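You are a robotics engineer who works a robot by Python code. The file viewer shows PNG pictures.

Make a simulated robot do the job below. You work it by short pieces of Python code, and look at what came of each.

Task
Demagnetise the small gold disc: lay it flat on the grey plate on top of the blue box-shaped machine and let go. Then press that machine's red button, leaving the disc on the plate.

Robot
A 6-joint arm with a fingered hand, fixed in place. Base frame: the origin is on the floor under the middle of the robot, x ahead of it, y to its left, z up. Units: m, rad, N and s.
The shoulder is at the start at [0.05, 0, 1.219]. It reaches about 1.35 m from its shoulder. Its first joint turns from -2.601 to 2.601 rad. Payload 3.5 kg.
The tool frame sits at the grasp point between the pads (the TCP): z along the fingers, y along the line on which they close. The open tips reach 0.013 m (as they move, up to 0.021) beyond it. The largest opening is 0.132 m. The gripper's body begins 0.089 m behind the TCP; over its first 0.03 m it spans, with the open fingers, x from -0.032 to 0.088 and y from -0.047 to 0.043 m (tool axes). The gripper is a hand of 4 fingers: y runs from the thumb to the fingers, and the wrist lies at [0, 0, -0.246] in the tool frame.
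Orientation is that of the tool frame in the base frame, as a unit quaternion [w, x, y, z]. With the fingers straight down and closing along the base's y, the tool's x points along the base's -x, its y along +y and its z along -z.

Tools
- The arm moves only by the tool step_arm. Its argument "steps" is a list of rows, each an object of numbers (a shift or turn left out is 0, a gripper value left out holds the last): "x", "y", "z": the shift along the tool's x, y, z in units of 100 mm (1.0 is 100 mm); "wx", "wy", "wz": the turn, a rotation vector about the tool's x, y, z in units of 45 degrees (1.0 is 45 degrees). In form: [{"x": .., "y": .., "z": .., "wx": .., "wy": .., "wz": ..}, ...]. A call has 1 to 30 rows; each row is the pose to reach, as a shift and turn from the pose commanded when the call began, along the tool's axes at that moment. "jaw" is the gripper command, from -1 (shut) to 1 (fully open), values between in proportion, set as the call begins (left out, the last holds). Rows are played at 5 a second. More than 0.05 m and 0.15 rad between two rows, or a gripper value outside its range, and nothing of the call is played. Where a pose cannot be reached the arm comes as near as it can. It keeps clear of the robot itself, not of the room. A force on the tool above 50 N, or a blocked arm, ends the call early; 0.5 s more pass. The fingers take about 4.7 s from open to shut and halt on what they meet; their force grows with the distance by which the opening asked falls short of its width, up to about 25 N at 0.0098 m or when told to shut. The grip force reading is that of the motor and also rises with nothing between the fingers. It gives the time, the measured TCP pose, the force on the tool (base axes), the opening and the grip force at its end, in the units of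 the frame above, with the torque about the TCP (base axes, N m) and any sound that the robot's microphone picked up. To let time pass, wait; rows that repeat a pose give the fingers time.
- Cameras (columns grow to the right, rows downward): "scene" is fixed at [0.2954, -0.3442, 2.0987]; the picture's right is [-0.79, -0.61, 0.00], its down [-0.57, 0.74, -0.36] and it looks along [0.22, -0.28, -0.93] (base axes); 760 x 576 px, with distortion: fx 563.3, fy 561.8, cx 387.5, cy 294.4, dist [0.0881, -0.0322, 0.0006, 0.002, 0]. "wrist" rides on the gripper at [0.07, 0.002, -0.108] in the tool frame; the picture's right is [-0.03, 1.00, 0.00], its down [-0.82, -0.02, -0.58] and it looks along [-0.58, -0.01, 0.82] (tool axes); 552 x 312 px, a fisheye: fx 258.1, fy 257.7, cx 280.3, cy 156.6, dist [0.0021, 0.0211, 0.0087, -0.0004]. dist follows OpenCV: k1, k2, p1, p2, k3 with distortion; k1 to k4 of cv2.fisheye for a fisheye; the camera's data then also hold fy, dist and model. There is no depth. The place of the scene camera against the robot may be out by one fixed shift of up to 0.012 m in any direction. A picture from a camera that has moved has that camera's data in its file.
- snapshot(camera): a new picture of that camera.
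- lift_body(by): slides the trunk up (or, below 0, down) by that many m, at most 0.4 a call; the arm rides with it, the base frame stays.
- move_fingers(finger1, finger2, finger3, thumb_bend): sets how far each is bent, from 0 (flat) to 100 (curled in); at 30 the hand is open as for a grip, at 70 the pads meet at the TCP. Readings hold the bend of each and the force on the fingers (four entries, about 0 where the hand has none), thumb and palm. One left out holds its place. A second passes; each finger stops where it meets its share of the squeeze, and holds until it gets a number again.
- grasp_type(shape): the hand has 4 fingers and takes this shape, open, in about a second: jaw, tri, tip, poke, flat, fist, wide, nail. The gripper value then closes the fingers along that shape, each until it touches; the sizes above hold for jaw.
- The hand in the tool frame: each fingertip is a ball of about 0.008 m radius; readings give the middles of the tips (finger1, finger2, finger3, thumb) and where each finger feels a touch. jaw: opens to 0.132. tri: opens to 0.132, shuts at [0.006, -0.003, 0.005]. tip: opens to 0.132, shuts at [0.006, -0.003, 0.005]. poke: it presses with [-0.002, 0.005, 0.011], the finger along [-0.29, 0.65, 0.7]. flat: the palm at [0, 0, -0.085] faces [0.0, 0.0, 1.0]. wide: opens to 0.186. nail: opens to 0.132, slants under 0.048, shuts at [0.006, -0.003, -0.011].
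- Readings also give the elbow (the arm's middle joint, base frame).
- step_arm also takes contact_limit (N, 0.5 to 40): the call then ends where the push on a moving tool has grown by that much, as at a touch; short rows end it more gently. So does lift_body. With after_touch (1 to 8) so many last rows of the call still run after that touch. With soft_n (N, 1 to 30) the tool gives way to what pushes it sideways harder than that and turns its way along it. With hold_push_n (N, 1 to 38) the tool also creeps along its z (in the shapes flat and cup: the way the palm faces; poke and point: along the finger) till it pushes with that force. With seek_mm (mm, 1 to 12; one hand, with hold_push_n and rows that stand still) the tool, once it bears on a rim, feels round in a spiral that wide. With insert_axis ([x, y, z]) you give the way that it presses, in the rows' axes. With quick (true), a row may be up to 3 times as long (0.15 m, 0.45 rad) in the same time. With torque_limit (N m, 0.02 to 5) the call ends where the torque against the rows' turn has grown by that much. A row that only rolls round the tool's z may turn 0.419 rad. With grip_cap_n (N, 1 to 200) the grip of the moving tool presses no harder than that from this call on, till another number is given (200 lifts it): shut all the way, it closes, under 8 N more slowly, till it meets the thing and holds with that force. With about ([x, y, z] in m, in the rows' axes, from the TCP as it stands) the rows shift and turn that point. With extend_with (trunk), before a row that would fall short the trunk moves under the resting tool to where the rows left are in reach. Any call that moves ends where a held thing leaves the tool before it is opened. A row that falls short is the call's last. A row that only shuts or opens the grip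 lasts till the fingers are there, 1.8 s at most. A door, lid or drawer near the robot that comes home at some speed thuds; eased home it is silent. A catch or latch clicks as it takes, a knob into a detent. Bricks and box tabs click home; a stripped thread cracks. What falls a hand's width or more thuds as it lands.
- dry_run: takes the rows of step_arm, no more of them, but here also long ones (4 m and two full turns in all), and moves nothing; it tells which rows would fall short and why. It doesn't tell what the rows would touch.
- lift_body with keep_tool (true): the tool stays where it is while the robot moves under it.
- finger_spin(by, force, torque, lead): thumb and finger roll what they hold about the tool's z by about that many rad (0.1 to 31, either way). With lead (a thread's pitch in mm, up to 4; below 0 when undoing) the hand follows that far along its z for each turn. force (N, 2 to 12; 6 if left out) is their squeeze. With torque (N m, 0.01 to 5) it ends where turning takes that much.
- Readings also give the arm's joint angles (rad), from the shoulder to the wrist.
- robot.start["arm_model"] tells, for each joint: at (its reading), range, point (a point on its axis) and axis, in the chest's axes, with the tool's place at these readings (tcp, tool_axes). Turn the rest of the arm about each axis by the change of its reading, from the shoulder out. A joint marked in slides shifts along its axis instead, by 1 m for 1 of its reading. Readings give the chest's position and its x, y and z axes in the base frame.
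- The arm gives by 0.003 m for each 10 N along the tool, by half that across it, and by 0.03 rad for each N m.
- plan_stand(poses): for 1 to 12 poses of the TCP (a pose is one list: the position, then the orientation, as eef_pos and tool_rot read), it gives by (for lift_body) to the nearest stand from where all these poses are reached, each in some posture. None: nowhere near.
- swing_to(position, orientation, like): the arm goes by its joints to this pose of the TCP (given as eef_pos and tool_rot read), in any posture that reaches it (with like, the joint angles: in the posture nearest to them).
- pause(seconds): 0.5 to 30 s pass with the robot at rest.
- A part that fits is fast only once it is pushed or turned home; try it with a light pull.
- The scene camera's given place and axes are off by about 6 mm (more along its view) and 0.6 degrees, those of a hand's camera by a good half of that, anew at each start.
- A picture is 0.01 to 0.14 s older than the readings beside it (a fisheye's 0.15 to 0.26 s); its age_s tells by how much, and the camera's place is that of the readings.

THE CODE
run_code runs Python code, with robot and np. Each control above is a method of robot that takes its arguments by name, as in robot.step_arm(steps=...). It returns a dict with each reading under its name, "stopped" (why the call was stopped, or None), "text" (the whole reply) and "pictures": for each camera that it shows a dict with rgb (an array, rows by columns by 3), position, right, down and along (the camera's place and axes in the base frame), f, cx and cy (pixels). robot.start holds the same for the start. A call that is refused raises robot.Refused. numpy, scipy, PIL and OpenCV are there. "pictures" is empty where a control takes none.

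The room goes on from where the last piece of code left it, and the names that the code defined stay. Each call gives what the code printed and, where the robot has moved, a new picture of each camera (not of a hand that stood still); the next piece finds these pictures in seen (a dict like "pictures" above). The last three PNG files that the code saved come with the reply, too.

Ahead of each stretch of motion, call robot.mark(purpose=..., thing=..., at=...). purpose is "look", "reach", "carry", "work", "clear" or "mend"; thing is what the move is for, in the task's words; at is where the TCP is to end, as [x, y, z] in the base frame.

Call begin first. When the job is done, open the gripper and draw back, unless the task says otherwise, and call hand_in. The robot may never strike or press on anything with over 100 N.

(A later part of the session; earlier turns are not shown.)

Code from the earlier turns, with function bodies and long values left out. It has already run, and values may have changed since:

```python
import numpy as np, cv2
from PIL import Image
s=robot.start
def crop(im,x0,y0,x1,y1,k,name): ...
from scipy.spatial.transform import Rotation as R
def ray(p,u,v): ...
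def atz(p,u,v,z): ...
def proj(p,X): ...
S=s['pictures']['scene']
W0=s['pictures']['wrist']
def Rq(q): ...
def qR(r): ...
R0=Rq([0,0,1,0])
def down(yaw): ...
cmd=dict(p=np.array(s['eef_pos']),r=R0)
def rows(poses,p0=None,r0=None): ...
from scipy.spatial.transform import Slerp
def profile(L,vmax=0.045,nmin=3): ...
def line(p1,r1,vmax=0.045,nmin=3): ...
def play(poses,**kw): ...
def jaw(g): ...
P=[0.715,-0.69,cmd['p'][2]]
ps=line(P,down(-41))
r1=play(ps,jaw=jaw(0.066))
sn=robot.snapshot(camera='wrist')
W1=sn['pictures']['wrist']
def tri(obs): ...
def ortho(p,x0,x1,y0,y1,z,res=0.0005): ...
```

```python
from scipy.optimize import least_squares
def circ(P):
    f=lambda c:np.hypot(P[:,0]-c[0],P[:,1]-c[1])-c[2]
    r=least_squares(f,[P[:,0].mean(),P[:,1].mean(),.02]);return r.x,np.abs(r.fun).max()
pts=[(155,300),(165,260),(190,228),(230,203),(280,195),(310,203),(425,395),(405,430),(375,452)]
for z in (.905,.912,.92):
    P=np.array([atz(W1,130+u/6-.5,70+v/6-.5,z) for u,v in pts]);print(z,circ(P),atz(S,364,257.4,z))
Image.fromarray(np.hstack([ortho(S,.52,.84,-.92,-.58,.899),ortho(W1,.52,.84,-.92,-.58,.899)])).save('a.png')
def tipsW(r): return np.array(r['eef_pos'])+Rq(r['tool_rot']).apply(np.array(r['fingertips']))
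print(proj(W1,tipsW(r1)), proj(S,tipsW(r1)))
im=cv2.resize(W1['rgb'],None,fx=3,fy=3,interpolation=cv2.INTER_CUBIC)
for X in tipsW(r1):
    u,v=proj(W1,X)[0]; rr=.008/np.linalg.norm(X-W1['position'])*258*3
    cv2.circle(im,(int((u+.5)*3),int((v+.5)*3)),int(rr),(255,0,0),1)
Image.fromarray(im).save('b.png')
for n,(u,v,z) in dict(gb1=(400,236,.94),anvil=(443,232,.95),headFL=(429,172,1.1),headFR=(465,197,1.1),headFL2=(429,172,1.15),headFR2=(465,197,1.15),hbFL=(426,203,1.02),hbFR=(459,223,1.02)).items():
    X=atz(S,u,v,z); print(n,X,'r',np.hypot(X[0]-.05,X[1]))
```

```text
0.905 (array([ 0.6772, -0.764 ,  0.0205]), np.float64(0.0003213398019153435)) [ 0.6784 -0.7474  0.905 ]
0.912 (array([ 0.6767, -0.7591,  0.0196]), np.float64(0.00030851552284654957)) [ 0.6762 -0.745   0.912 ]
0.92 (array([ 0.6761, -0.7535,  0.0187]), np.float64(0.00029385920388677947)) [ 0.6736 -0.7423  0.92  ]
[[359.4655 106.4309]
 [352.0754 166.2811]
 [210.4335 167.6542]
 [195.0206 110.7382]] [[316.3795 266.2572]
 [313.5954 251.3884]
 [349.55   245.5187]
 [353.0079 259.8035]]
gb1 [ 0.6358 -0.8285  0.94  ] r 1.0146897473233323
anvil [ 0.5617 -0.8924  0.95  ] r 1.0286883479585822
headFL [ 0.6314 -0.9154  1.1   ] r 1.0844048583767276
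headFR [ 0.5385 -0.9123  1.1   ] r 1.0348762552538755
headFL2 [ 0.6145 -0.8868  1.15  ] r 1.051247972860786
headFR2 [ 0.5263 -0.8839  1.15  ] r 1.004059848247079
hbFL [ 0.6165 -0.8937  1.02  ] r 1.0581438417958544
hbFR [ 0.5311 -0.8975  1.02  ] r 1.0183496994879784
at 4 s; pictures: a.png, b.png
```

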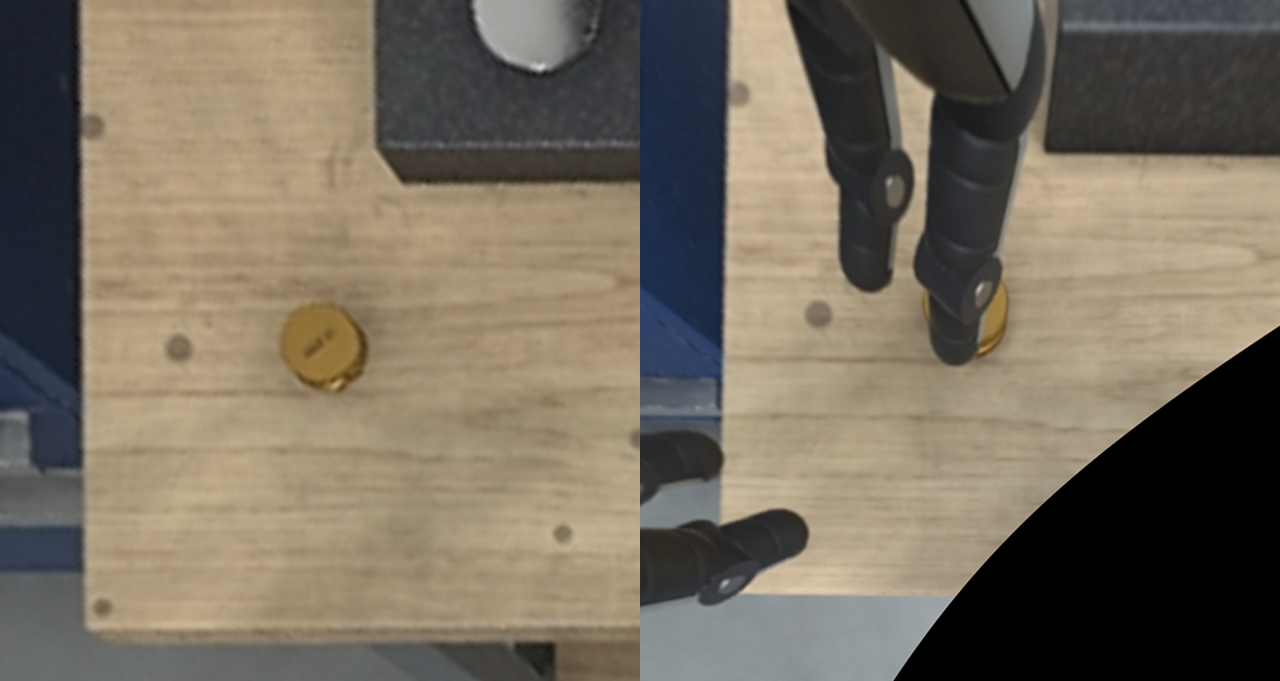

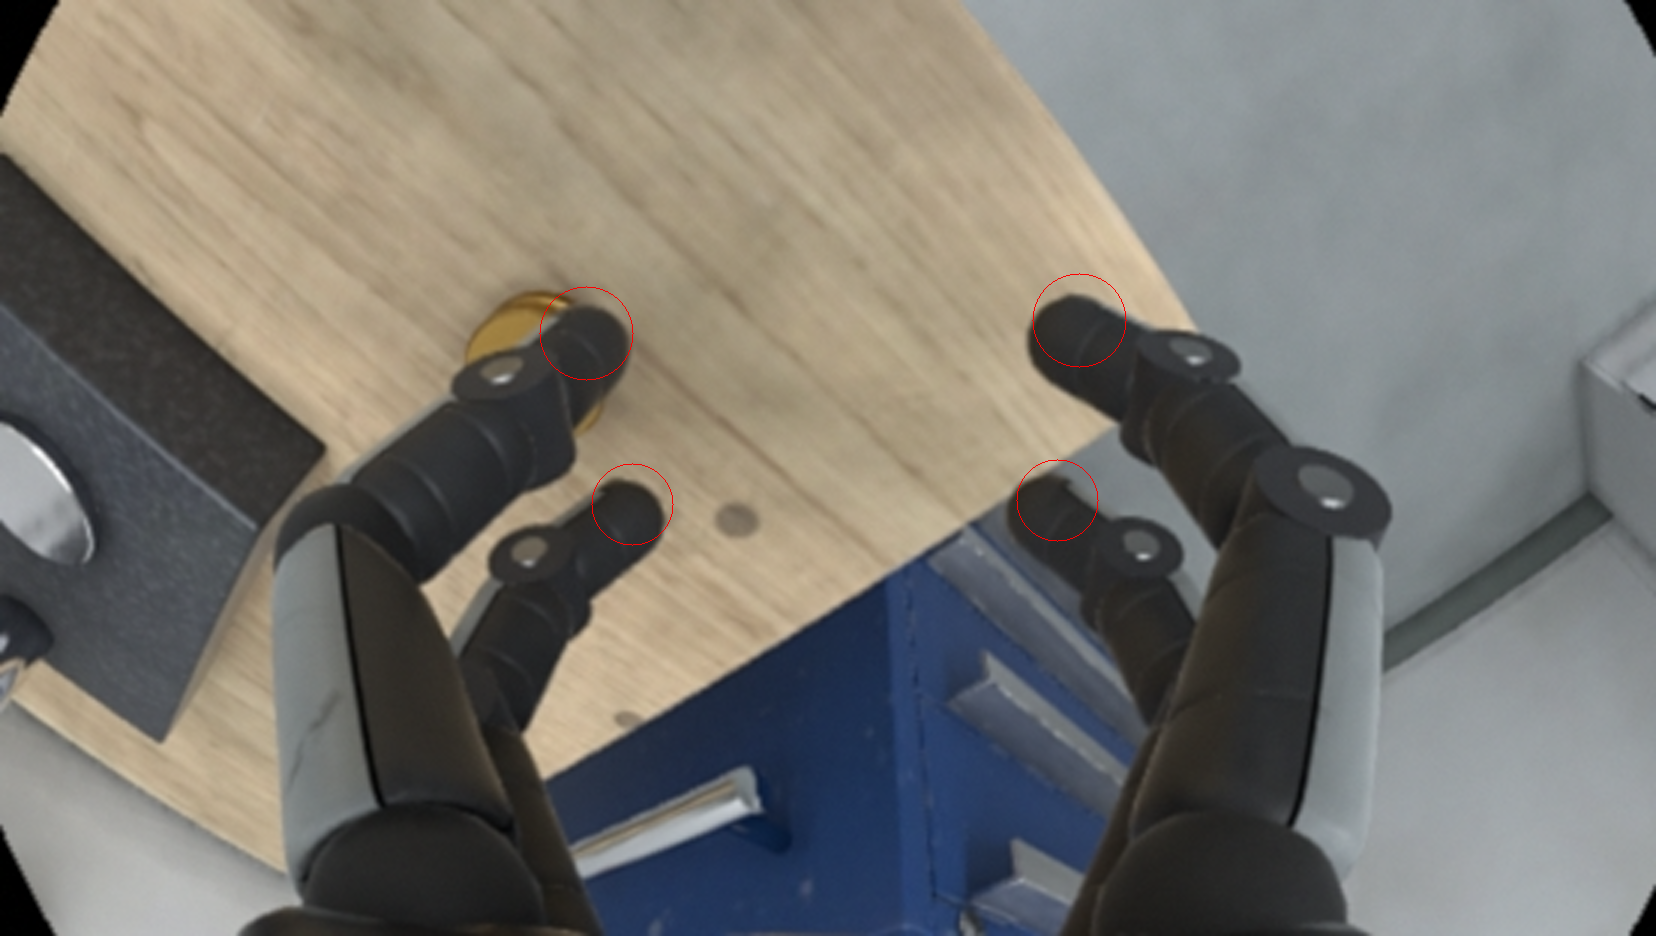

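```python
robot.mark(purpose='reach',thing='small gold disc',at=[0.675,-0.757,0.914])
r2=play(line([0.675,-0.757,cmd['p'][2]],down(-60),vmax=0.03),jaw=jaw(0.056))
W2=robot.snapshot(camera='wrist')['pictures']['wrist']
crop(W2['rgb'],190,40,370,200,6,'a.png')
```

```text
time: 5.1
eef_pos: [0.6738, -0.757, 0.9722]
tool_rot: [-0.002, 0.502, 0.865, -0.001]
force: [1.1, -0.5, 0.4]
wrist_torque: [-0.02, 0.0, 0.01]
finger_gap: 0.056
finger_force: 0.0
shape: jaw
bend: [53.0, 53.0, 53.0, 53.0]
finger forces: [0.0, 0.0, 0.0, 0.0, 0.1, 0.0]
fingertips: [[0.0185, 0.0366, 0.0051], [-0.0182, 0.0357, 0.0053], [-0.0179, -0.0361, 0.0047], [0.018, -0.0359, 0.0048]]
joint angles: [0.881, 0.0, 0.23, 0.271, -0.003, -1.573, -1.401]
elbow: [0.6136, -0.6792, 1.2186]
joints allow a turn about the tool's z of: [4.363, -1.571]
trunk travel left (down, up): [-0.884, 0.086]
chest position: [0.0012, 0.0006, 1.2188]
chest axes: [[1.0, -0.0001, 0.0], [0.0001, 1.0, 0.0], [0.0, 0.0, 1.0]]
at 5 s; pictures: scene, wrist, a.png
```

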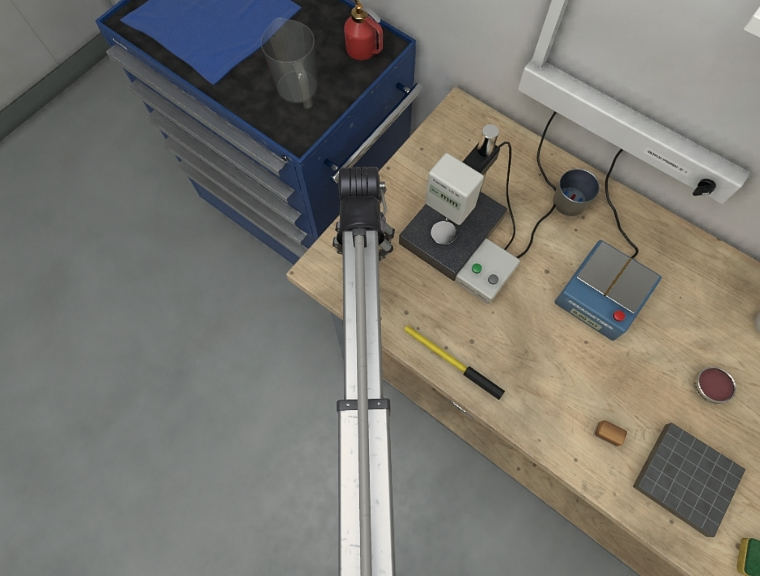

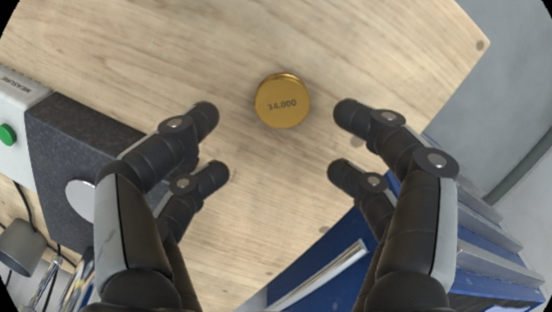

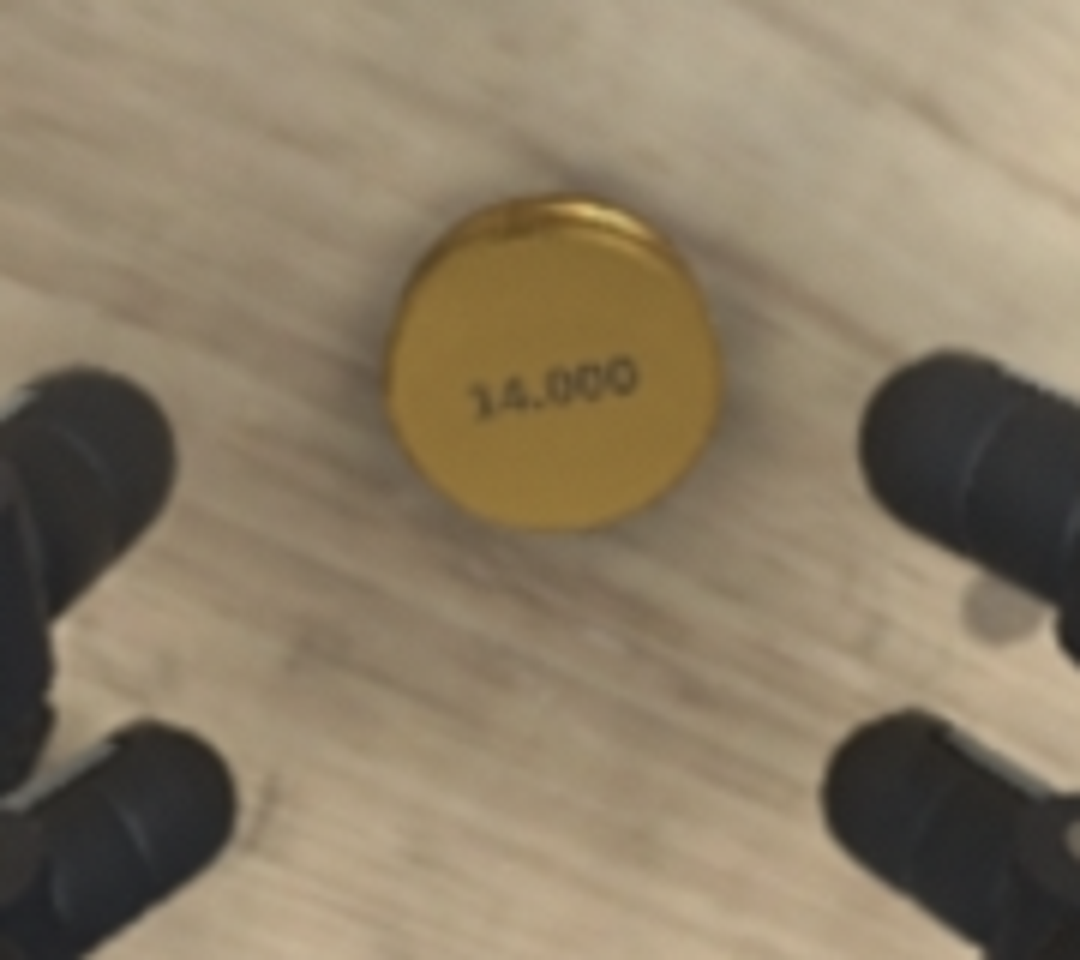

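```python
pts2=[(388,385),(410,300),(470,245),(555,224),(640,248),(700,305),(722,375),(700,455),(630,515),(555,533),(470,512),(412,455)]
for z in (.905,.91,.914,.92):
    P=np.array([atz(W1,130+u/6-.5,70+v/6-.5,z) for u,v in pts]);P2=np.array([atz(W2,190+u/6-.5,40+v/6-.5,z) for u,v in pts2]);print(z,circ(P),circ(P2))
print(tri([(W1,130+694/6-.5,70+621/6-.5),(W2,190+1003/6-.5,40+608/6-.5)]))
print(tri([(W1,130+478/6-.5,70+1020/6-.5),(W2,323.5,229)]))
# fingertip offsets as seen
obs=[(950,440),(903,795),(157,803),(85,458)]
Rt=Rq(r2['tool_rot'])
nom=np.array([[.018,.036,.005],[-.018,.036,.005],[-.018,-.036,.005],[.018,-.036,.005]])
for (u,v),t in zip(obs,nom):
    X=np.array(r2['eef_pos'])+Rt.apply(t)
    Y=atz(W2,190+u/6-.5,40+v/6-.5,X[2]); print(Rt.inv().apply(Y-X))
# plane height by texture agreement
def hp(a):
    g=cv2.cvtColor(a,cv2.COLOR_RGB2GRAY).astype(np.float32);return cv2.GaussianBlur(g,(0,0),1)-cv2.GaussianBlur(g,(0,0),10)
for z in np.arange(.89,.912,.002):
    a=hp(ortho(W1,.62,.69,-.73,-.69,z));b=hp(ortho(W2,.61,.70,-.74,-.68,z))
    m=cv2.matchTemplate(b,a,cv2.TM_CCOEFF_NORMED);_,mx,_,loc=cv2.minMaxLoc(m);print(round(z,3),round(mx,3),np.array(loc)-20)
Image.fromarray(np.hstack([ortho(W1,.52,.84,-.92,-.58,.9),ortho(W2,.52,.84,-.92,-.58,.9)])).save('a.png')
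```

```text
0.905 (array([ 0.6772, -0.764 ,  0.0205]), np.float64(0.0003213398019153435)) (array([ 0.6786, -0.7618,  0.0207]), np.float64(0.00033594993469755405))
0.91 (array([ 0.6768, -0.7605,  0.0199]), np.float64(0.0003121796025646606)) (array([ 0.6776, -0.7599,  0.0201]), np.float64(0.0003264167356906364))
0.914 (array([ 0.6765, -0.7577,  0.0194]), np.float64(0.00030485144309607554)) (array([ 0.6767, -0.7584,  0.0197]), np.float64(0.0003187901764732555))
0.92 (array([ 0.6761, -0.7535,  0.0187]), np.float64(0.00029385920388677947)) (array([ 0.6755, -0.7561,  0.019 ]), np.float64(0.0003073503376604045))
(array([ 0.7504, -0.762 ,  0.9005]), [0.0003, 0.0003])
(array([ 0.7898, -0.8699,  0.9016]), [0.0005, 0.0005])
[-0.0027 -0.001  -0.    ]
[-0.0043 -0.0011 -0.    ]
[-0.0036 -0.001  -0.    ]
[-0.0025 -0.0012 -0.    ]
0.89 0.255 [0 8]
0.892 0.268 [0 7]
0.894 0.278 [1 6]
0.896 0.283 [1 5]
0.898 0.285 [2 3]
0.9 0.289 [2 2]
0.902 0.29 [2 1]
0.904 0.29 [ 2 -1]
0.906 0.294 [ 2 -2]
0.908 0.298 [ 3 -3]
0.91 0.3 [ 3 -4]
0.912 0.302 [ 4 -6]
at 5 s; pictures: a.png
```

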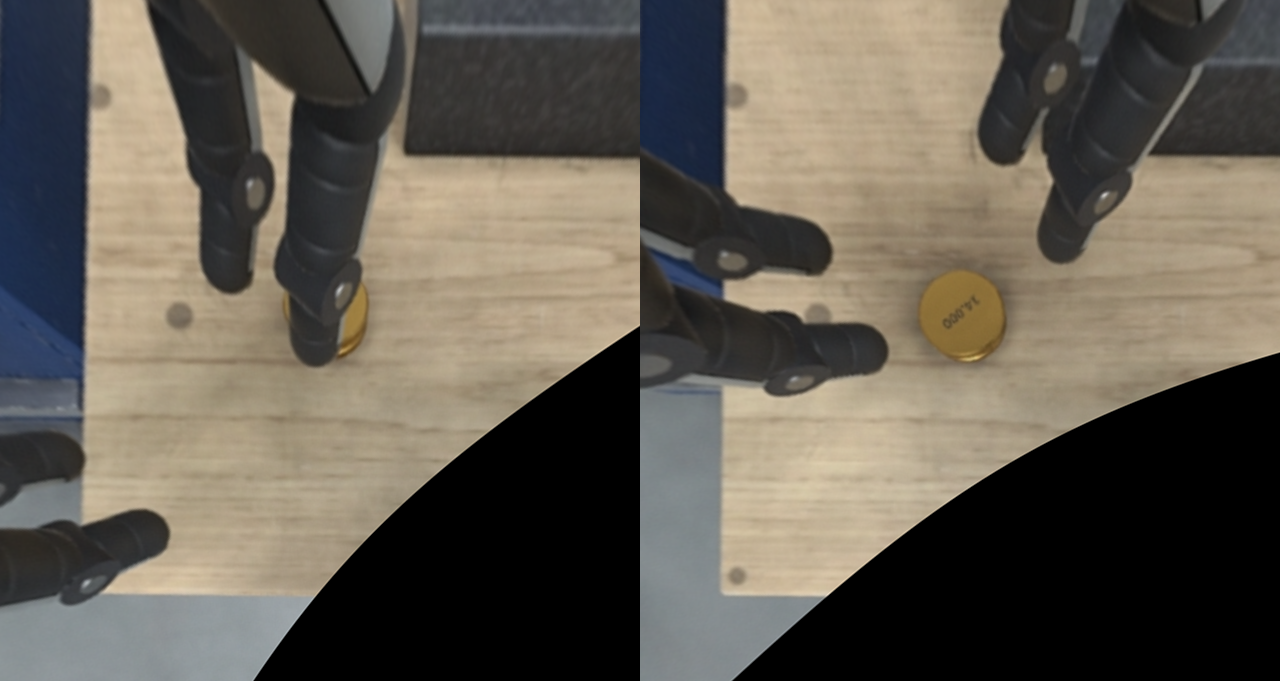

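```python
def lift(by,**kw):
    res=robot.lift_body(by=by,**kw); cmd['p']=np.array([cmd['p'][0],cmd['p'][1],res['eef_pos'][2]]); print(res['text']); return res
r3=lift(-0.0578,contact_limit=4)
W3=robot.snapshot(camera='wrist')['pictures']['wrist']
crop(W3['rgb'],190,60,370,220,6,'a.png')
```

```text
time: 9.2
eef_pos: [0.6736, -0.7566, 0.9148]
tool_rot: [-0.001, 0.501, 0.865, -0.001]
force: [0.5, -0.3, 1.2]
wrist_torque: [-0.01, 0.03, 0.01]
finger_gap: 0.056
finger_force: 0.1
shape: jaw
bend: [53.0, 53.0, 53.0, 53.0]
finger forces: [0.1, 0.0, 0.0, 0.0, 0.1, 0.0]
fingertips: [[0.0185, 0.0366, 0.0051], [-0.0182, 0.0357, 0.0053], [-0.0179, -0.0361, 0.0047], [0.018, -0.0359, 0.0048]]
joint angles: [0.881, 0.0, 0.232, 0.271, -0.003, -1.573, -1.403]
elbow: [0.6081, -0.6811, 1.1605]
trunk travel left (down, up): [-0.826, 0.144]
chest position: [-0.0, 0.0005, 1.1612]
chest axes: [[1.0, 0.0, 0.0], [0.0, 1.0, 0.0], [0.0, 0.0, 1.0]]
at 9 s; pictures: scene, wrist, a.png
```

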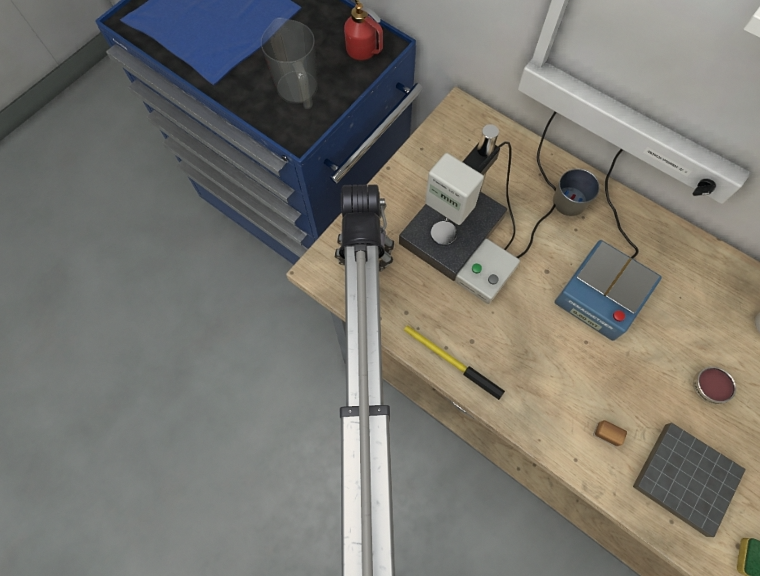

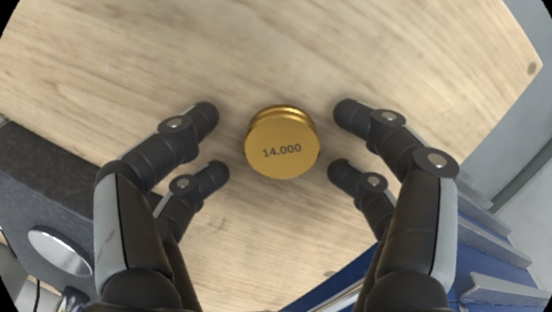

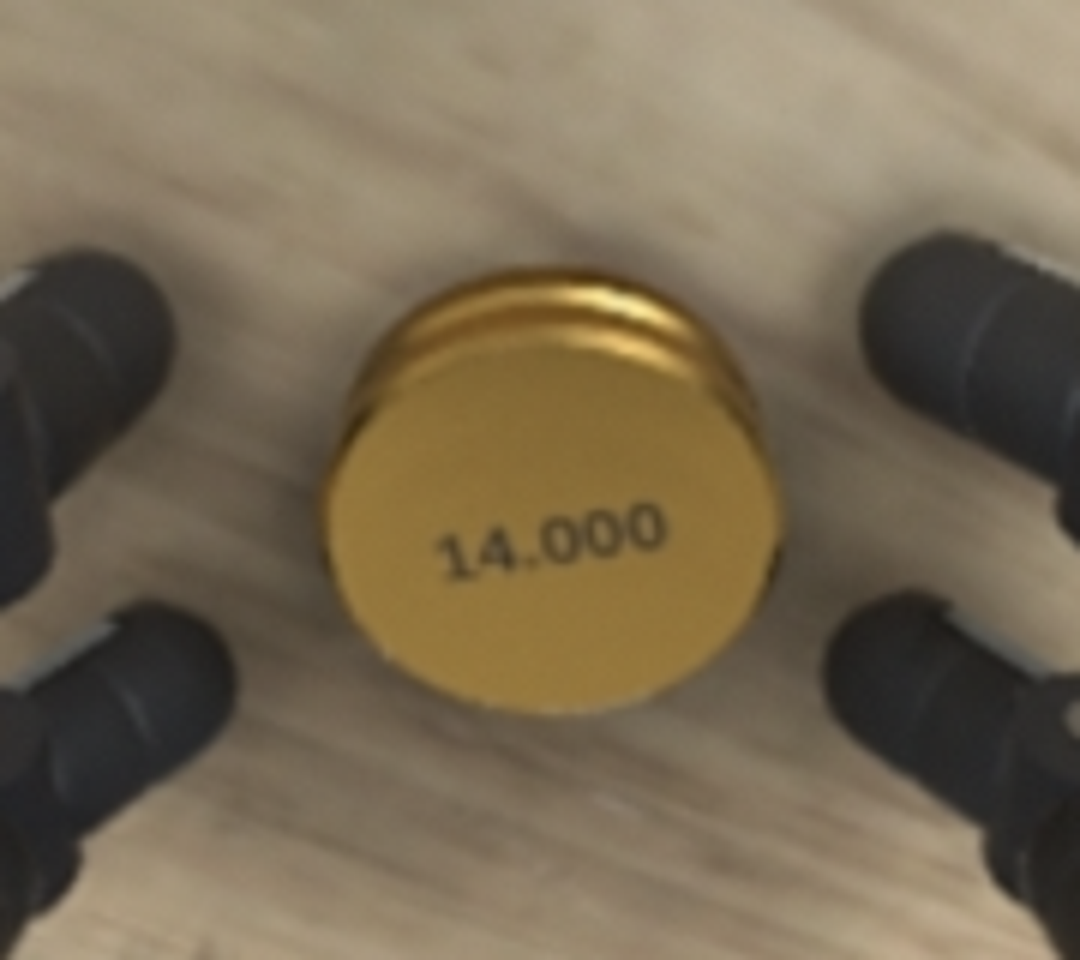

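```python
pts3=[(323,520),(350,440),(420,368),(490,340),(555,333),(650,352),(735,420),(783,515),(762,600),(690,678),(555,714),(450,695),(365,630)]
for z in (.91,.912,.914,.916):
    P3=np.array([atz(W3,190+u/6-.5,60+v/6-.5,z) for u,v in pts3]);P2=np.array([atz(W2,190+u/6-.5,40+v/6-.5,z) for u,v in pts2]);c=circ(P3)[0];print(z,circ(P2)[0],c, Rq(r3['tool_rot']).inv().apply(np.array([c[0],c[1],z])-r3['eef_pos'])+[.0033,.0011,0])
print(tri([(W2,479.5,45.5),(W3,531,68)]))
```

```text
0.91 [ 0.6776 -0.7599  0.0201] [ 0.6771 -0.7611  0.0201] [-0.0024  0.0019  0.0048]
0.912 [ 0.6772 -0.7591  0.0199] [ 0.6765 -0.76    0.0197] [-0.0011  0.0019  0.0028]
0.914 [ 0.6767 -0.7584  0.0197] [ 0.6758 -0.7588  0.0194] [0.0003 0.002  0.0008]
0.916 [ 0.6763 -0.7576  0.0194] [ 0.6752 -0.7576  0.019 ] [ 0.0016  0.002  -0.0012]
(array([ 0.7958, -0.6309,  0.8952]), [0.0, 0.0])
at 9 s; pictures: none, as the robot has not moved
```

```python
from scipy.optimize import minimize
from scipy.ndimage import map_coordinates
def gray(p,s1=.8,s2=5):
    g=cv2.cvtColor(p['rgb'],cv2.COLOR_RGB2GRAY).astype(np.float32);return cv2.GaussianBlur(g,(0,0),s1)-cv2.GaussianBlur(g,(0,0),s2)
def wood(p):
    a=p['rgb'].astype(int);m=((a[...,0]>130)&(a[...,0]-a[...,2]>25)&(a[...,0]-a[...,2]<75)&(a[...,2]>95)).astype(np.uint8)
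    m=cv2.morphologyEx(m,cv2.MORPH_CLOSE,np.ones((5,5)));return cv2.erode(m,np.ones((21,21)),borderValue=0)
g2,g3=gray(W2,.8,4),gray(W3,1.15,5.8);m2,m3=wood(W2),wood(W3)
vv,uu=np.nonzero(m3);idx=np.arange(0,len(uu),2);uv=np.stack([uu[idx],vv[idx]],1).astype(float)
def rays(p,uv):
    K=np.array([[p['f'],0,p['cx']],[0,p['fy'],p['cy']],[0,0,1.]])
    q=cv2.fisheye.undistortPoints(uv[None],K,np.array(p['dist'],float))[0]
    return q[:,:1]*p['right']+q[:,1:]*p['down']+p['along']
D=rays(W3,uv);o=W3['position']
W2b=dict(W3);W2b['position']=o+[0,0,.0577]
def warp(x): 
    X=o+D*((x[0]-o[2])/D[:,2:]);return proj(W2b,X+[x[1],x[2],0])
q=warp([.9,0,0]);ok=map_coordinates(m2,[q[:,1],q[:,0]],order=0)>0;D=D[ok];uv=uv[ok];b=g3[uv[:,1].astype(int),uv[:,0].astype(int)]
def cost(x):
    q=warp(x/1000);a=map_coordinates(g2,[q[:,1],q[:,0]],order=1);return -np.corrcoef(a,b)[0,1]
r=minimize(cost,[900,0,0],method='Nelder-Mead',options=dict(initial_simplex=[[900,0,0],[902,0,0],[900,1,0],[900,0,1]]));print(len(b),r.x,r.fun,o,W2['position'])
Rt=Rq(r3['tool_rot']);print('cam in tool',Rt.inv().apply(o-r3['eef_pos']))
for z in (.896,.898,.9): print(z,atz(W3,190+555/6-.5,60+264/6-.5,z))
crop(W0['rgb'],110,90,190,200,8,'a.png');crop(W0['rgb'],375,90,455,200,8,'b.png')
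print((proj(W0,tipsW(s))+.5-[[375,90],[375,90],[110,90],[110,90]])*8)
```

```text
26727 [897.61    -0.0123   0.3345] -0.9580625167814277 [ 0.6408 -0.6949  1.0231] [ 0.6418 -0.6948  1.0812]
cam in tool [ 0.0699  0.002  -0.1083]
0.896 [ 0.6676 -0.7433  0.896 ]
0.898 [ 0.6672 -0.7425  0.898 ]
0.9 [ 0.6668 -0.7417  0.9   ]
[[372.2418 158.6835]
 [249.1731 585.597 ]
 [388.243  633.68  ]
 [260.4197 193.8088]]
at 9 s; pictures: a.png, b.png
```

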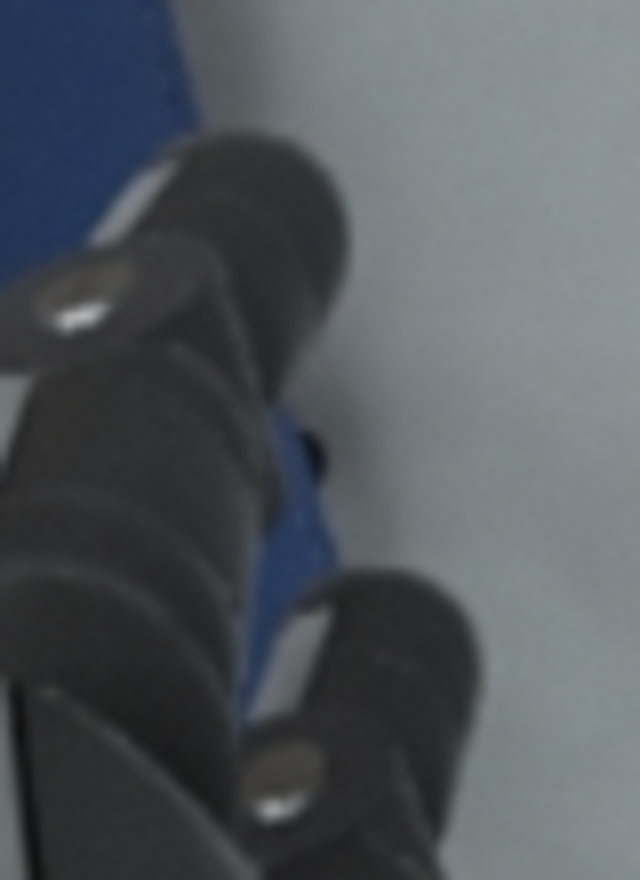

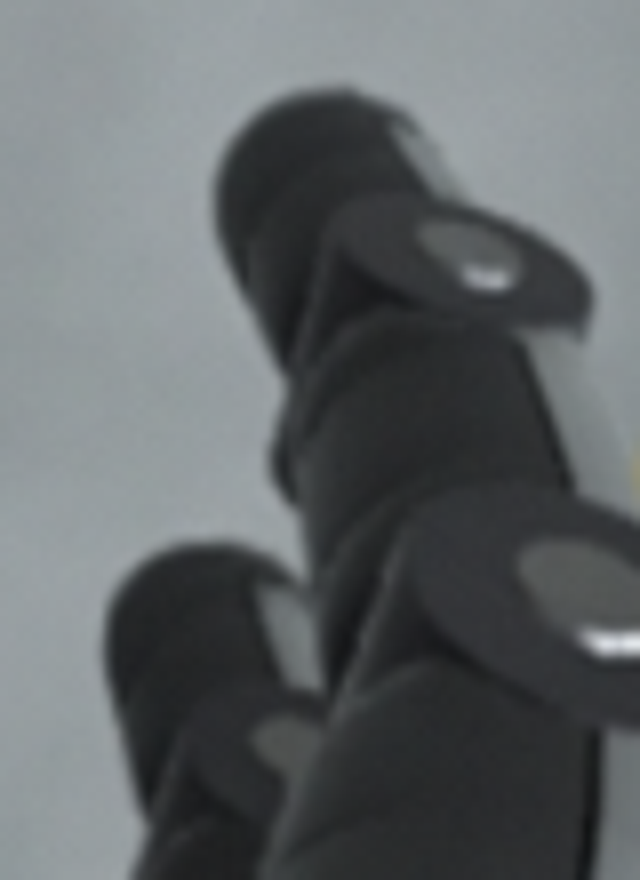

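```python
robot.mark(purpose='reach',thing='small gold disc',at=[0.6755,-0.7555,0.9117])
r4=lift(-0.0031,contact_limit=3)
P=cmd['p']+cmd['r'].apply([0,0.002,0])
r5=play([(P,cmd['r'])]*7,jaw=-1,grip_cap_n=10)
W5=robot.snapshot(camera='wrist')['pictures']['wrist']
crop(W5['rgb'],190,60,370,220,6,'a.png')
```

```text
time: 10.1
eef_pos: [0.6735, -0.7567, 0.9143]
tool_rot: [-0.001, 0.501, 0.865, -0.001]
force: [0.0, 0.6, 0.4]
wrist_torque: [0.03, 0.0, 0.01]
finger_gap: 0.0565
finger_force: 0.0
shape: jaw
bend: [53.0, 53.0, 53.0, 53.0]
finger forces: [0.3, 0.2, 0.0, 0.1, 0.0, 0.1]
fingertips: [[0.0185, 0.0366, 0.0051], [-0.0182, 0.0357, 0.0053], [-0.0179, -0.0361, 0.0047], [0.018, -0.0359, 0.0048]]
joint angles: [0.881, 0.0, 0.23, 0.269, -0.002, -1.571, -1.403]
elbow: [0.6114, -0.6793, 1.159]
trunk travel left (down, up): [-0.826, 0.144]
chest position: [-0.0005, 0.0, 1.1608]
chest axes: [[1.0, 0.0, 0.0002], [0.0, 1.0, -0.0002], [-0.0002, 0.0002, 1.0]]
stopped: the force on the tool changed by as much as was asked; the commanded pose is now the measured one
time: 12.0
eef_pos: [0.6745, -0.7551, 0.9159]
tool_rot: [0.0, 0.501, 0.865, -0.001]
force: [0.2, 0.7, 5.3]
mean force: [0.38, 0.03, 4.49]
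wrist_torque: [-0.06, -0.01, -0.02]
finger_gap: 0.0224
finger_force: 9.8
shape: jaw
bend: [63.0, 62.0, 63.0, 63.0]
finger forces: [2.8, 2.1, 4.7, 0.0, 0.6, 0.1]
fingertips: [[0.0175, 0.0197, 0.0056], [-0.0177, 0.0201, 0.0057], [-0.0186, -0.0203, 0.0059], [0.0189, -0.0189, 0.0051]]
touch: [[0.0162, 0.0165, 0.0101], [-0.0156, 0.0169, 0.0099], [-0.0169, -0.0166, 0.0123], [0.0126, -0.015, 0.0041]]
joint angles: [0.88, 0.0, 0.232, 0.271, -0.002, -1.571, -1.401]
elbow: [0.6136, -0.6782, 1.1605]
joints allow a turn about the tool's z of: [4.363, -1.571]
trunk travel left (down, up): [-0.826, 0.144]
chest position: [-0.0007, 0.0003, 1.1609]
chest axes: [[1.0, 0.0, 0.0004], [0.0, 1.0, -0.0005], [-0.0004, 0.0005, 1.0]]
at 12 s; pictures: scene, wrist, a.png
```

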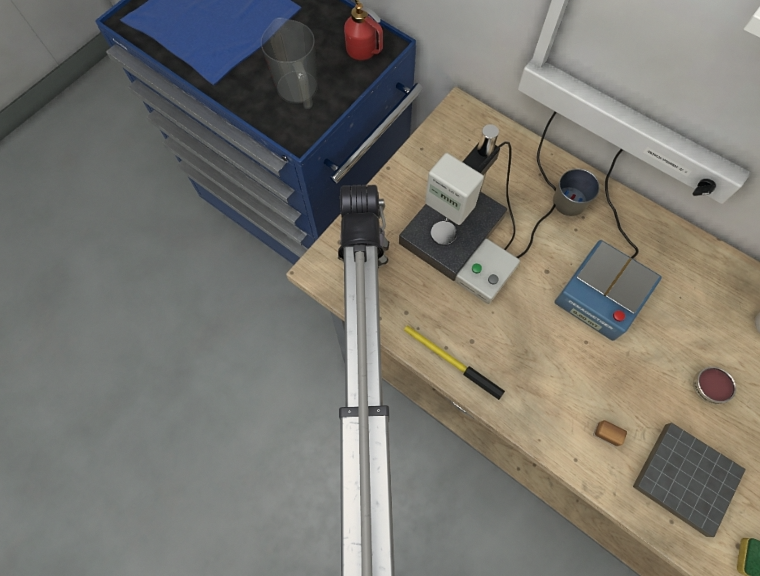

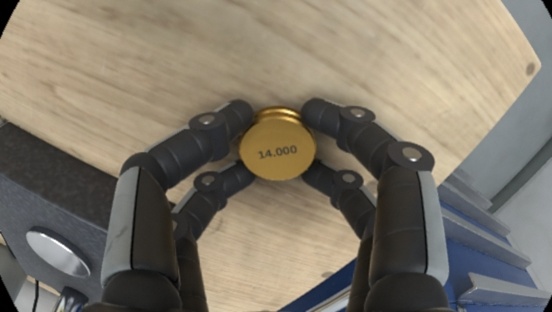

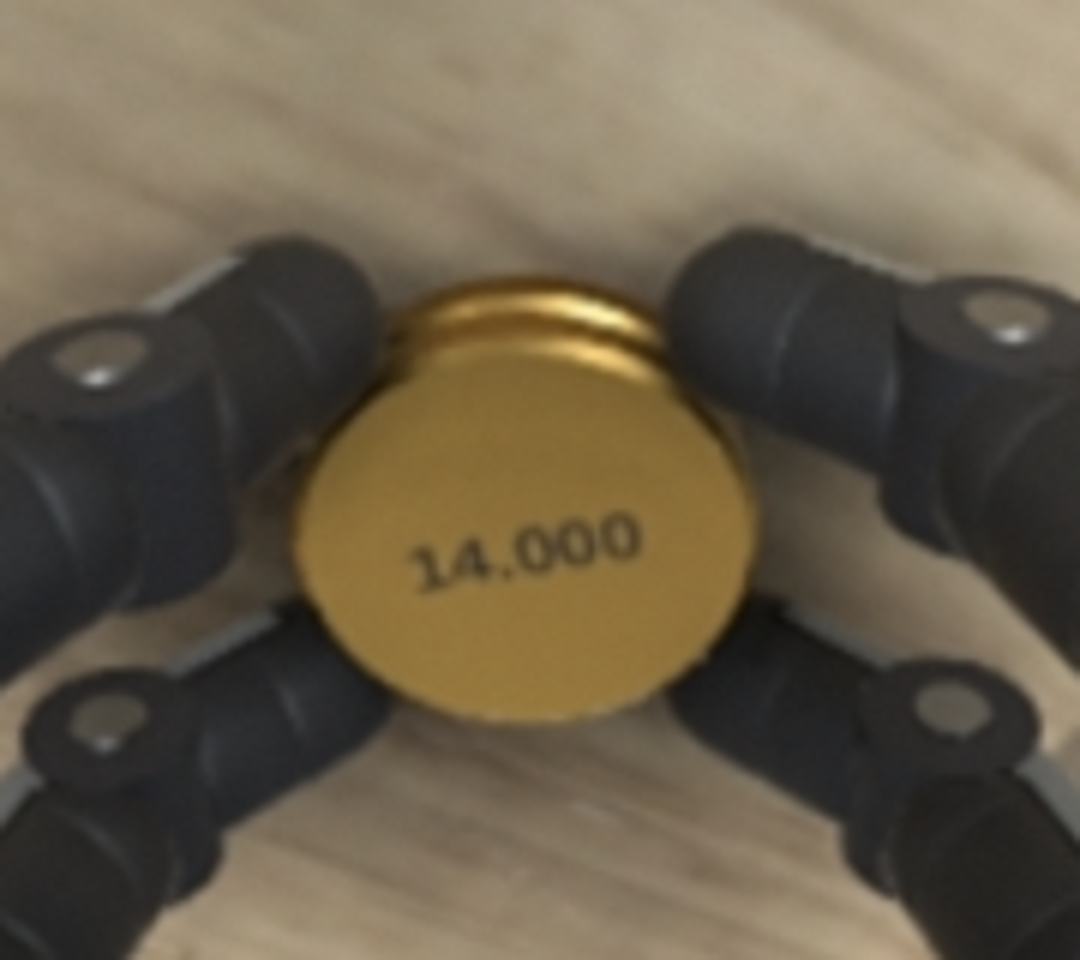

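```python
off=np.array([0,-0.012,0])
for n,(u,v,z) in dict(plate=(617.7,276.3,.972),button=(618.7,315.1,.978),c1=(540+437/7-.5,225+112/7-.5,.972),c2=(540+835/7-.5,225+357/7-.5,.972),c3=(540+657/7-.5,225+617/7-.5,.972),c4=(540+260/7-.5,225+366/7-.5,.972),cup=(578,186,1.0)).items():
    X=atz(S,u,v,z)+off; print(n,X,'r',np.hypot(X[0]-.05,X[1]))
robot.mark(purpose='carry',thing='small gold disc',at=[0.199,-1.034,0.987])
r6=lift(0.115)
W6=robot.snapshot(camera='wrist')['pictures']['wrist']
crop(W6['rgb'],190,60,370,220,6,'a.png')
```

```text
plate [ 0.1998 -1.0343  0.972 ] r 1.0451400931834034
button [ 0.1551 -0.9551  0.978 ] r 0.9608825680156957
c1 [ 0.2694 -1.0886  0.972 ] r 1.1105028005149555
c2 [ 0.1336 -1.088   0.972 ] r 1.0912192564306311
c3 [ 0.1336 -0.9814  0.972 ] r 0.9849571333722762
c4 [ 0.2671 -0.9807  0.972 ] r 1.0044850525350948
cup [ 0.3806 -1.156   1.    ] r 1.2023408412610999
time: 13.9
eef_pos: [0.6764, -0.7562, 1.0298]
tool_rot: [-0.002, 0.501, 0.865, -0.001]
force: [-0.6, -1.1, -1.4]
wrist_torque: [0.0, -0.01, 0.01]
finger_gap: 0.0213
finger_force: 10.5
shape: jaw
bend: [65.0, 64.0, 64.0, 64.0]
finger forces: [9.2, 8.8, 9.8, 0.0, 7.4, 0.1]
fingertips: [[0.0179, 0.0162, 0.004], [-0.0187, 0.0185, 0.005], [-0.0186, -0.0178, 0.0049], [0.0191, -0.0159, 0.0044]]
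touch: [[0.0131, 0.0127, 0.0042], [-0.0136, 0.0139, 0.0032], [-0.0155, -0.0139, 0.005], [0.0153, -0.013, 0.0041]]
joint angles: [0.878, 0.0, 0.232, 0.271, -0.003, -1.573, -1.401]
elbow: [0.6133, -0.679, 1.2745]
trunk travel left (down, up): [-0.941, 0.029]
chest position: [-0.0001, 0.0001, 1.2764]
chest axes: [[1.0, 0.0, -0.0002], [0.0, 1.0, 0.0002], [0.0002, -0.0002, 1.0]]
at 14 s; pictures: scene, wrist, a.png
```

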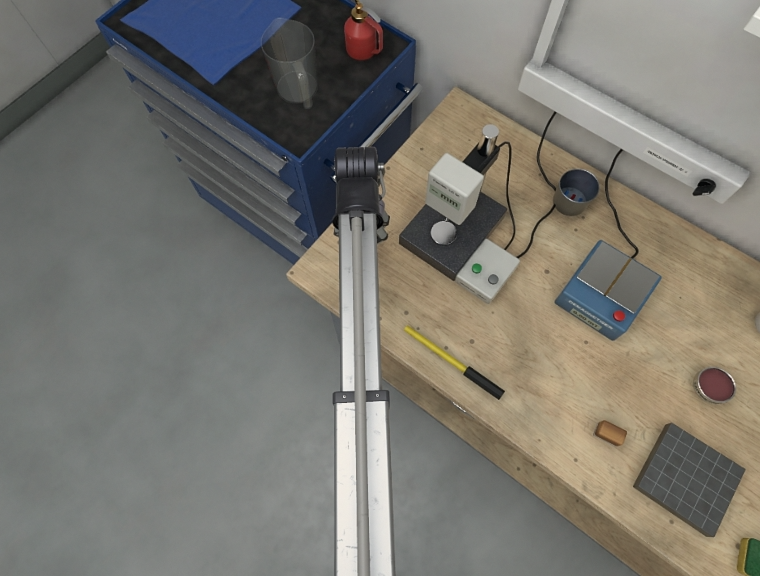

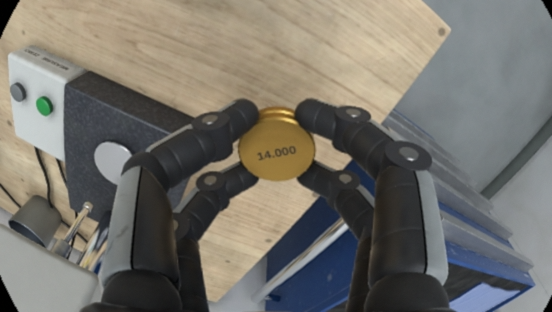

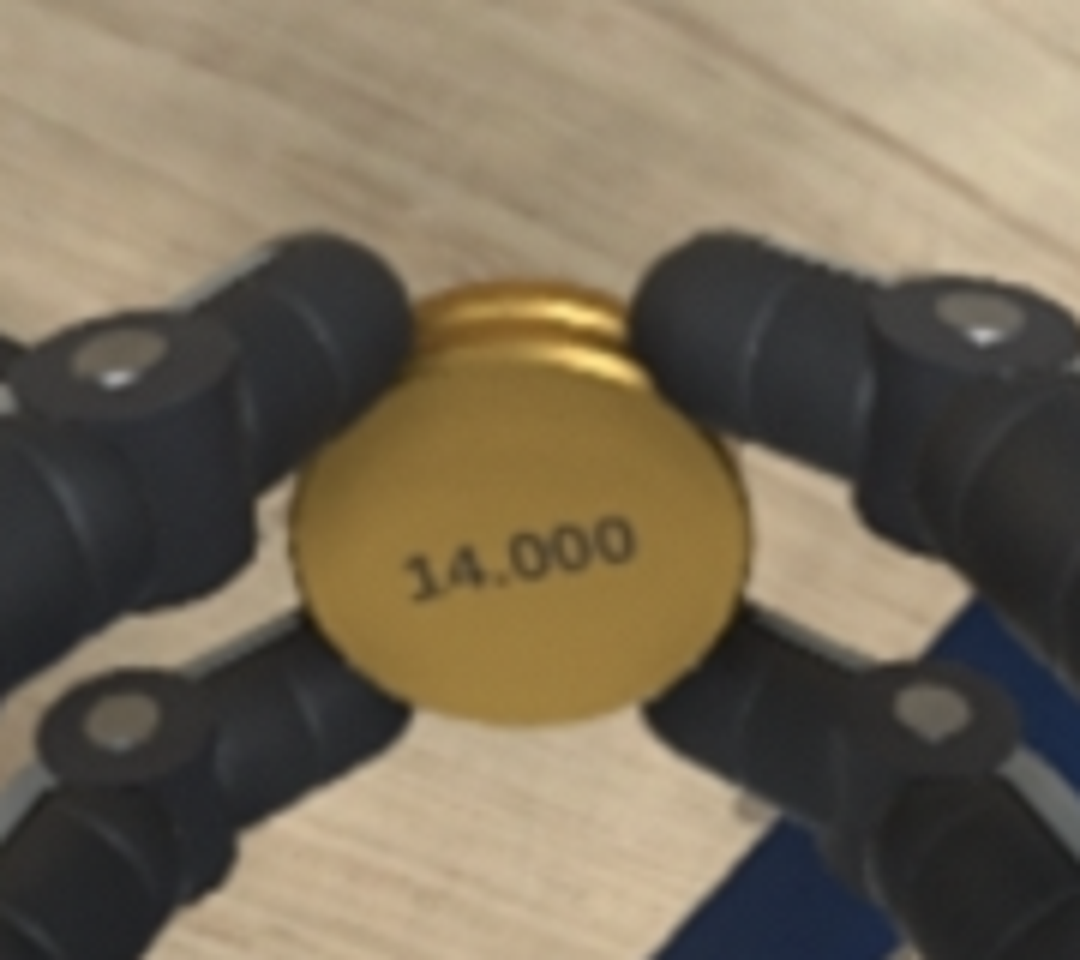

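```python
def bez(C,r1,vmax=0.04):
    C=np.array(C,float);t=np.linspace(0,1,400)[:,None]
    B=(1-t)**3*C[0]+3*t*(1-t)**2*C[1]+3*t*t*(1-t)*C[2]+t**3*C[3]
    L=np.r_[0,np.cumsum(np.linalg.norm(np.diff(B,axis=0),axis=1))]
    sl=Slerp([0,1],R.concatenate([cmd['r'],r1]))
    return [(np.array([np.interp(u*L[-1],L,B[:,0]),np.interp(u*L[-1],L,B[:,1]),cmd['p'][2]]),sl(min(u,1))) for u in profile(L[-1],vmax)]
ps=bez([cmd['p'][:2],[0.42,-0.745],[0.27,-0.84],[0.200,-1.033]],down(-88))
print(len(ps),[p[:2].round(3).tolist() for p,_ in ps])
d=robot.dry_run(steps=rows(ps))['text'];print(d)
if d.startswith('every row'):
    robot.mark(purpose='carry',thing='small gold disc',at=[0.2,-1.033,0.987])
    r7=play(ps)
    W7=robot.snapshot(camera='wrist')['pictures']['wrist']
    crop(W7['rgb'],130,0,430,240,4,'a.png')
```

```text
19 [[0.67, -0.756], [0.653, -0.755], [0.626, -0.755], [0.588, -0.757], [0.55, -0.76], [0.512, -0.766], [0.475, -0.774], [0.438, -0.785], [0.403, -0.8], [0.369, -0.817], [0.337, -0.839], [0.308, -0.863], [0.282, -0.89], [0.258, -0.92], [0.237, -0.952], [0.22, -0.986], [0.208, -1.011], [0.202, -1.027], [0.2, -1.033]]
would fall short: row 14, 15, 16, 17, 18, 19 (row 14: the arm can't take that pose from this posture; short by 0.03 m and 0.017 rad; no clear posture reaches the last pose from here; with extend_with the robot looks for a place from which the rows are in reach)
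fingertips at the last pose, as now bent (base frame): [[0.215, -1.014, 1.027], [0.217, -1.05, 1.027], [0.181, -1.051, 1.026], [0.182, -1.014, 1.027]]
at 14 s; pictures: scene, wrist
```

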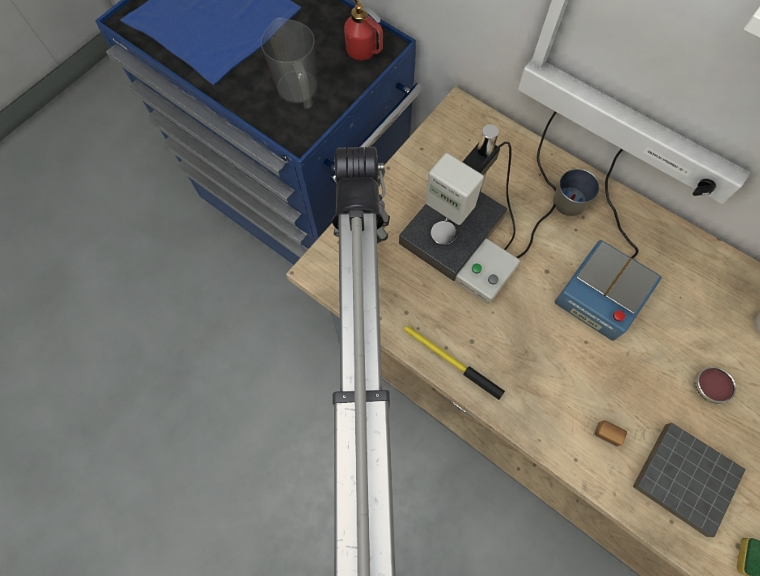

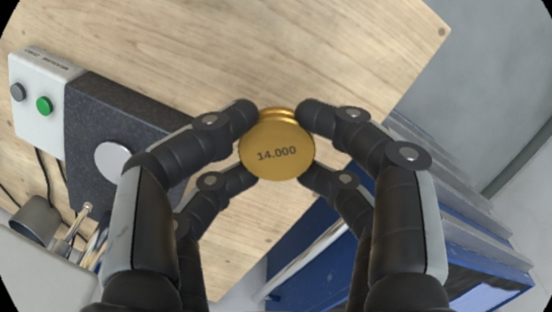

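```python
def ok(P,r): return robot.dry_run(steps=rows([(P,r)]))['text'].startswith('every row')
def window(xy,r,rng=np.arange(-.005,.0051,.0005)):
    g=[dz for dz in rng if ok([xy[0],xy[1],cmd['p'][2]+dz],r)]
    return (min(g),max(g)) if g else None
res={}
for xy in ((.676,-.756),(.3,-.756),(.676,-.3),(.2,-1.033)):
    res[xy]=window(xy,cmd['r']);print(xy,res[xy])
print(cmd['p'])
```

```text
(0.676, -0.756) (np.float64(-0.003000000000000002), np.float64(0.0024999999999999935))
(0.3, -0.756) (np.float64(-0.003000000000000002), np.float64(0.0014999999999999944))
(0.676, -0.3) (np.float64(-0.0010000000000000035), np.float64(0.002999999999999993))
(0.2, -1.033) (np.float64(-0.004000000000000001), np.float64(0.0004999999999999952))
[ 0.6767 -0.756   1.0298]
at 14 s; pictures: scene, wrist
```

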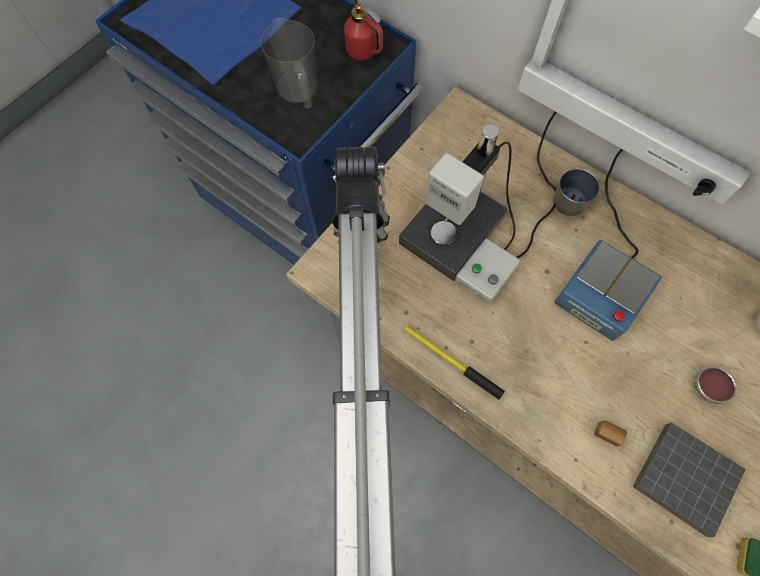

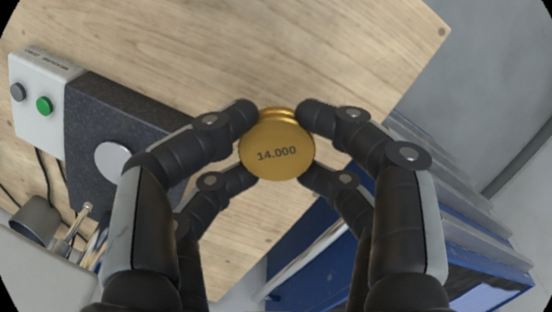

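```python
n=np.array([-.0013,-.0028,1.]);n/=np.linalg.norm(n)
cmd['r']=R.from_rotvec(np.cross(n,[0,0,1]))*cmd['r'];print(np.round(qR(cmd['r']),4))
ps=bez([cmd['p'][:2],[0.42,-0.745],[0.27,-0.84],[0.200,-1.033]],down(-88))
d=robot.dry_run(steps=rows(ps))['text'];print(d)
if d.startswith('every row'):
    robot.mark(purpose='carry',thing='small gold disc',at=[0.2,-1.033,0.987])
    r7=play(ps)
    W7=robot.snapshot(camera='wrist')['pictures']['wrist']
    crop(W7['rgb'],130,0,430,240,4,'a.png')
```

```text
[ 0.0001  0.5     0.866  -0.0015]
would fall short: row 16, 17 (row 16: the arm can't take that pose from this posture; short by 0.019 m and 0.017 rad; another posture of the arm reaches the last pose; with extend_with the robot looks for a place from which the rows are in reach)
fingertips at the last pose, as now bent (base frame): [[0.215, -1.014, 1.026], [0.217, -1.05, 1.026], [0.181, -1.051, 1.025], [0.182, -1.014, 1.026]]
at 14 s; pictures: scene, wrist
```

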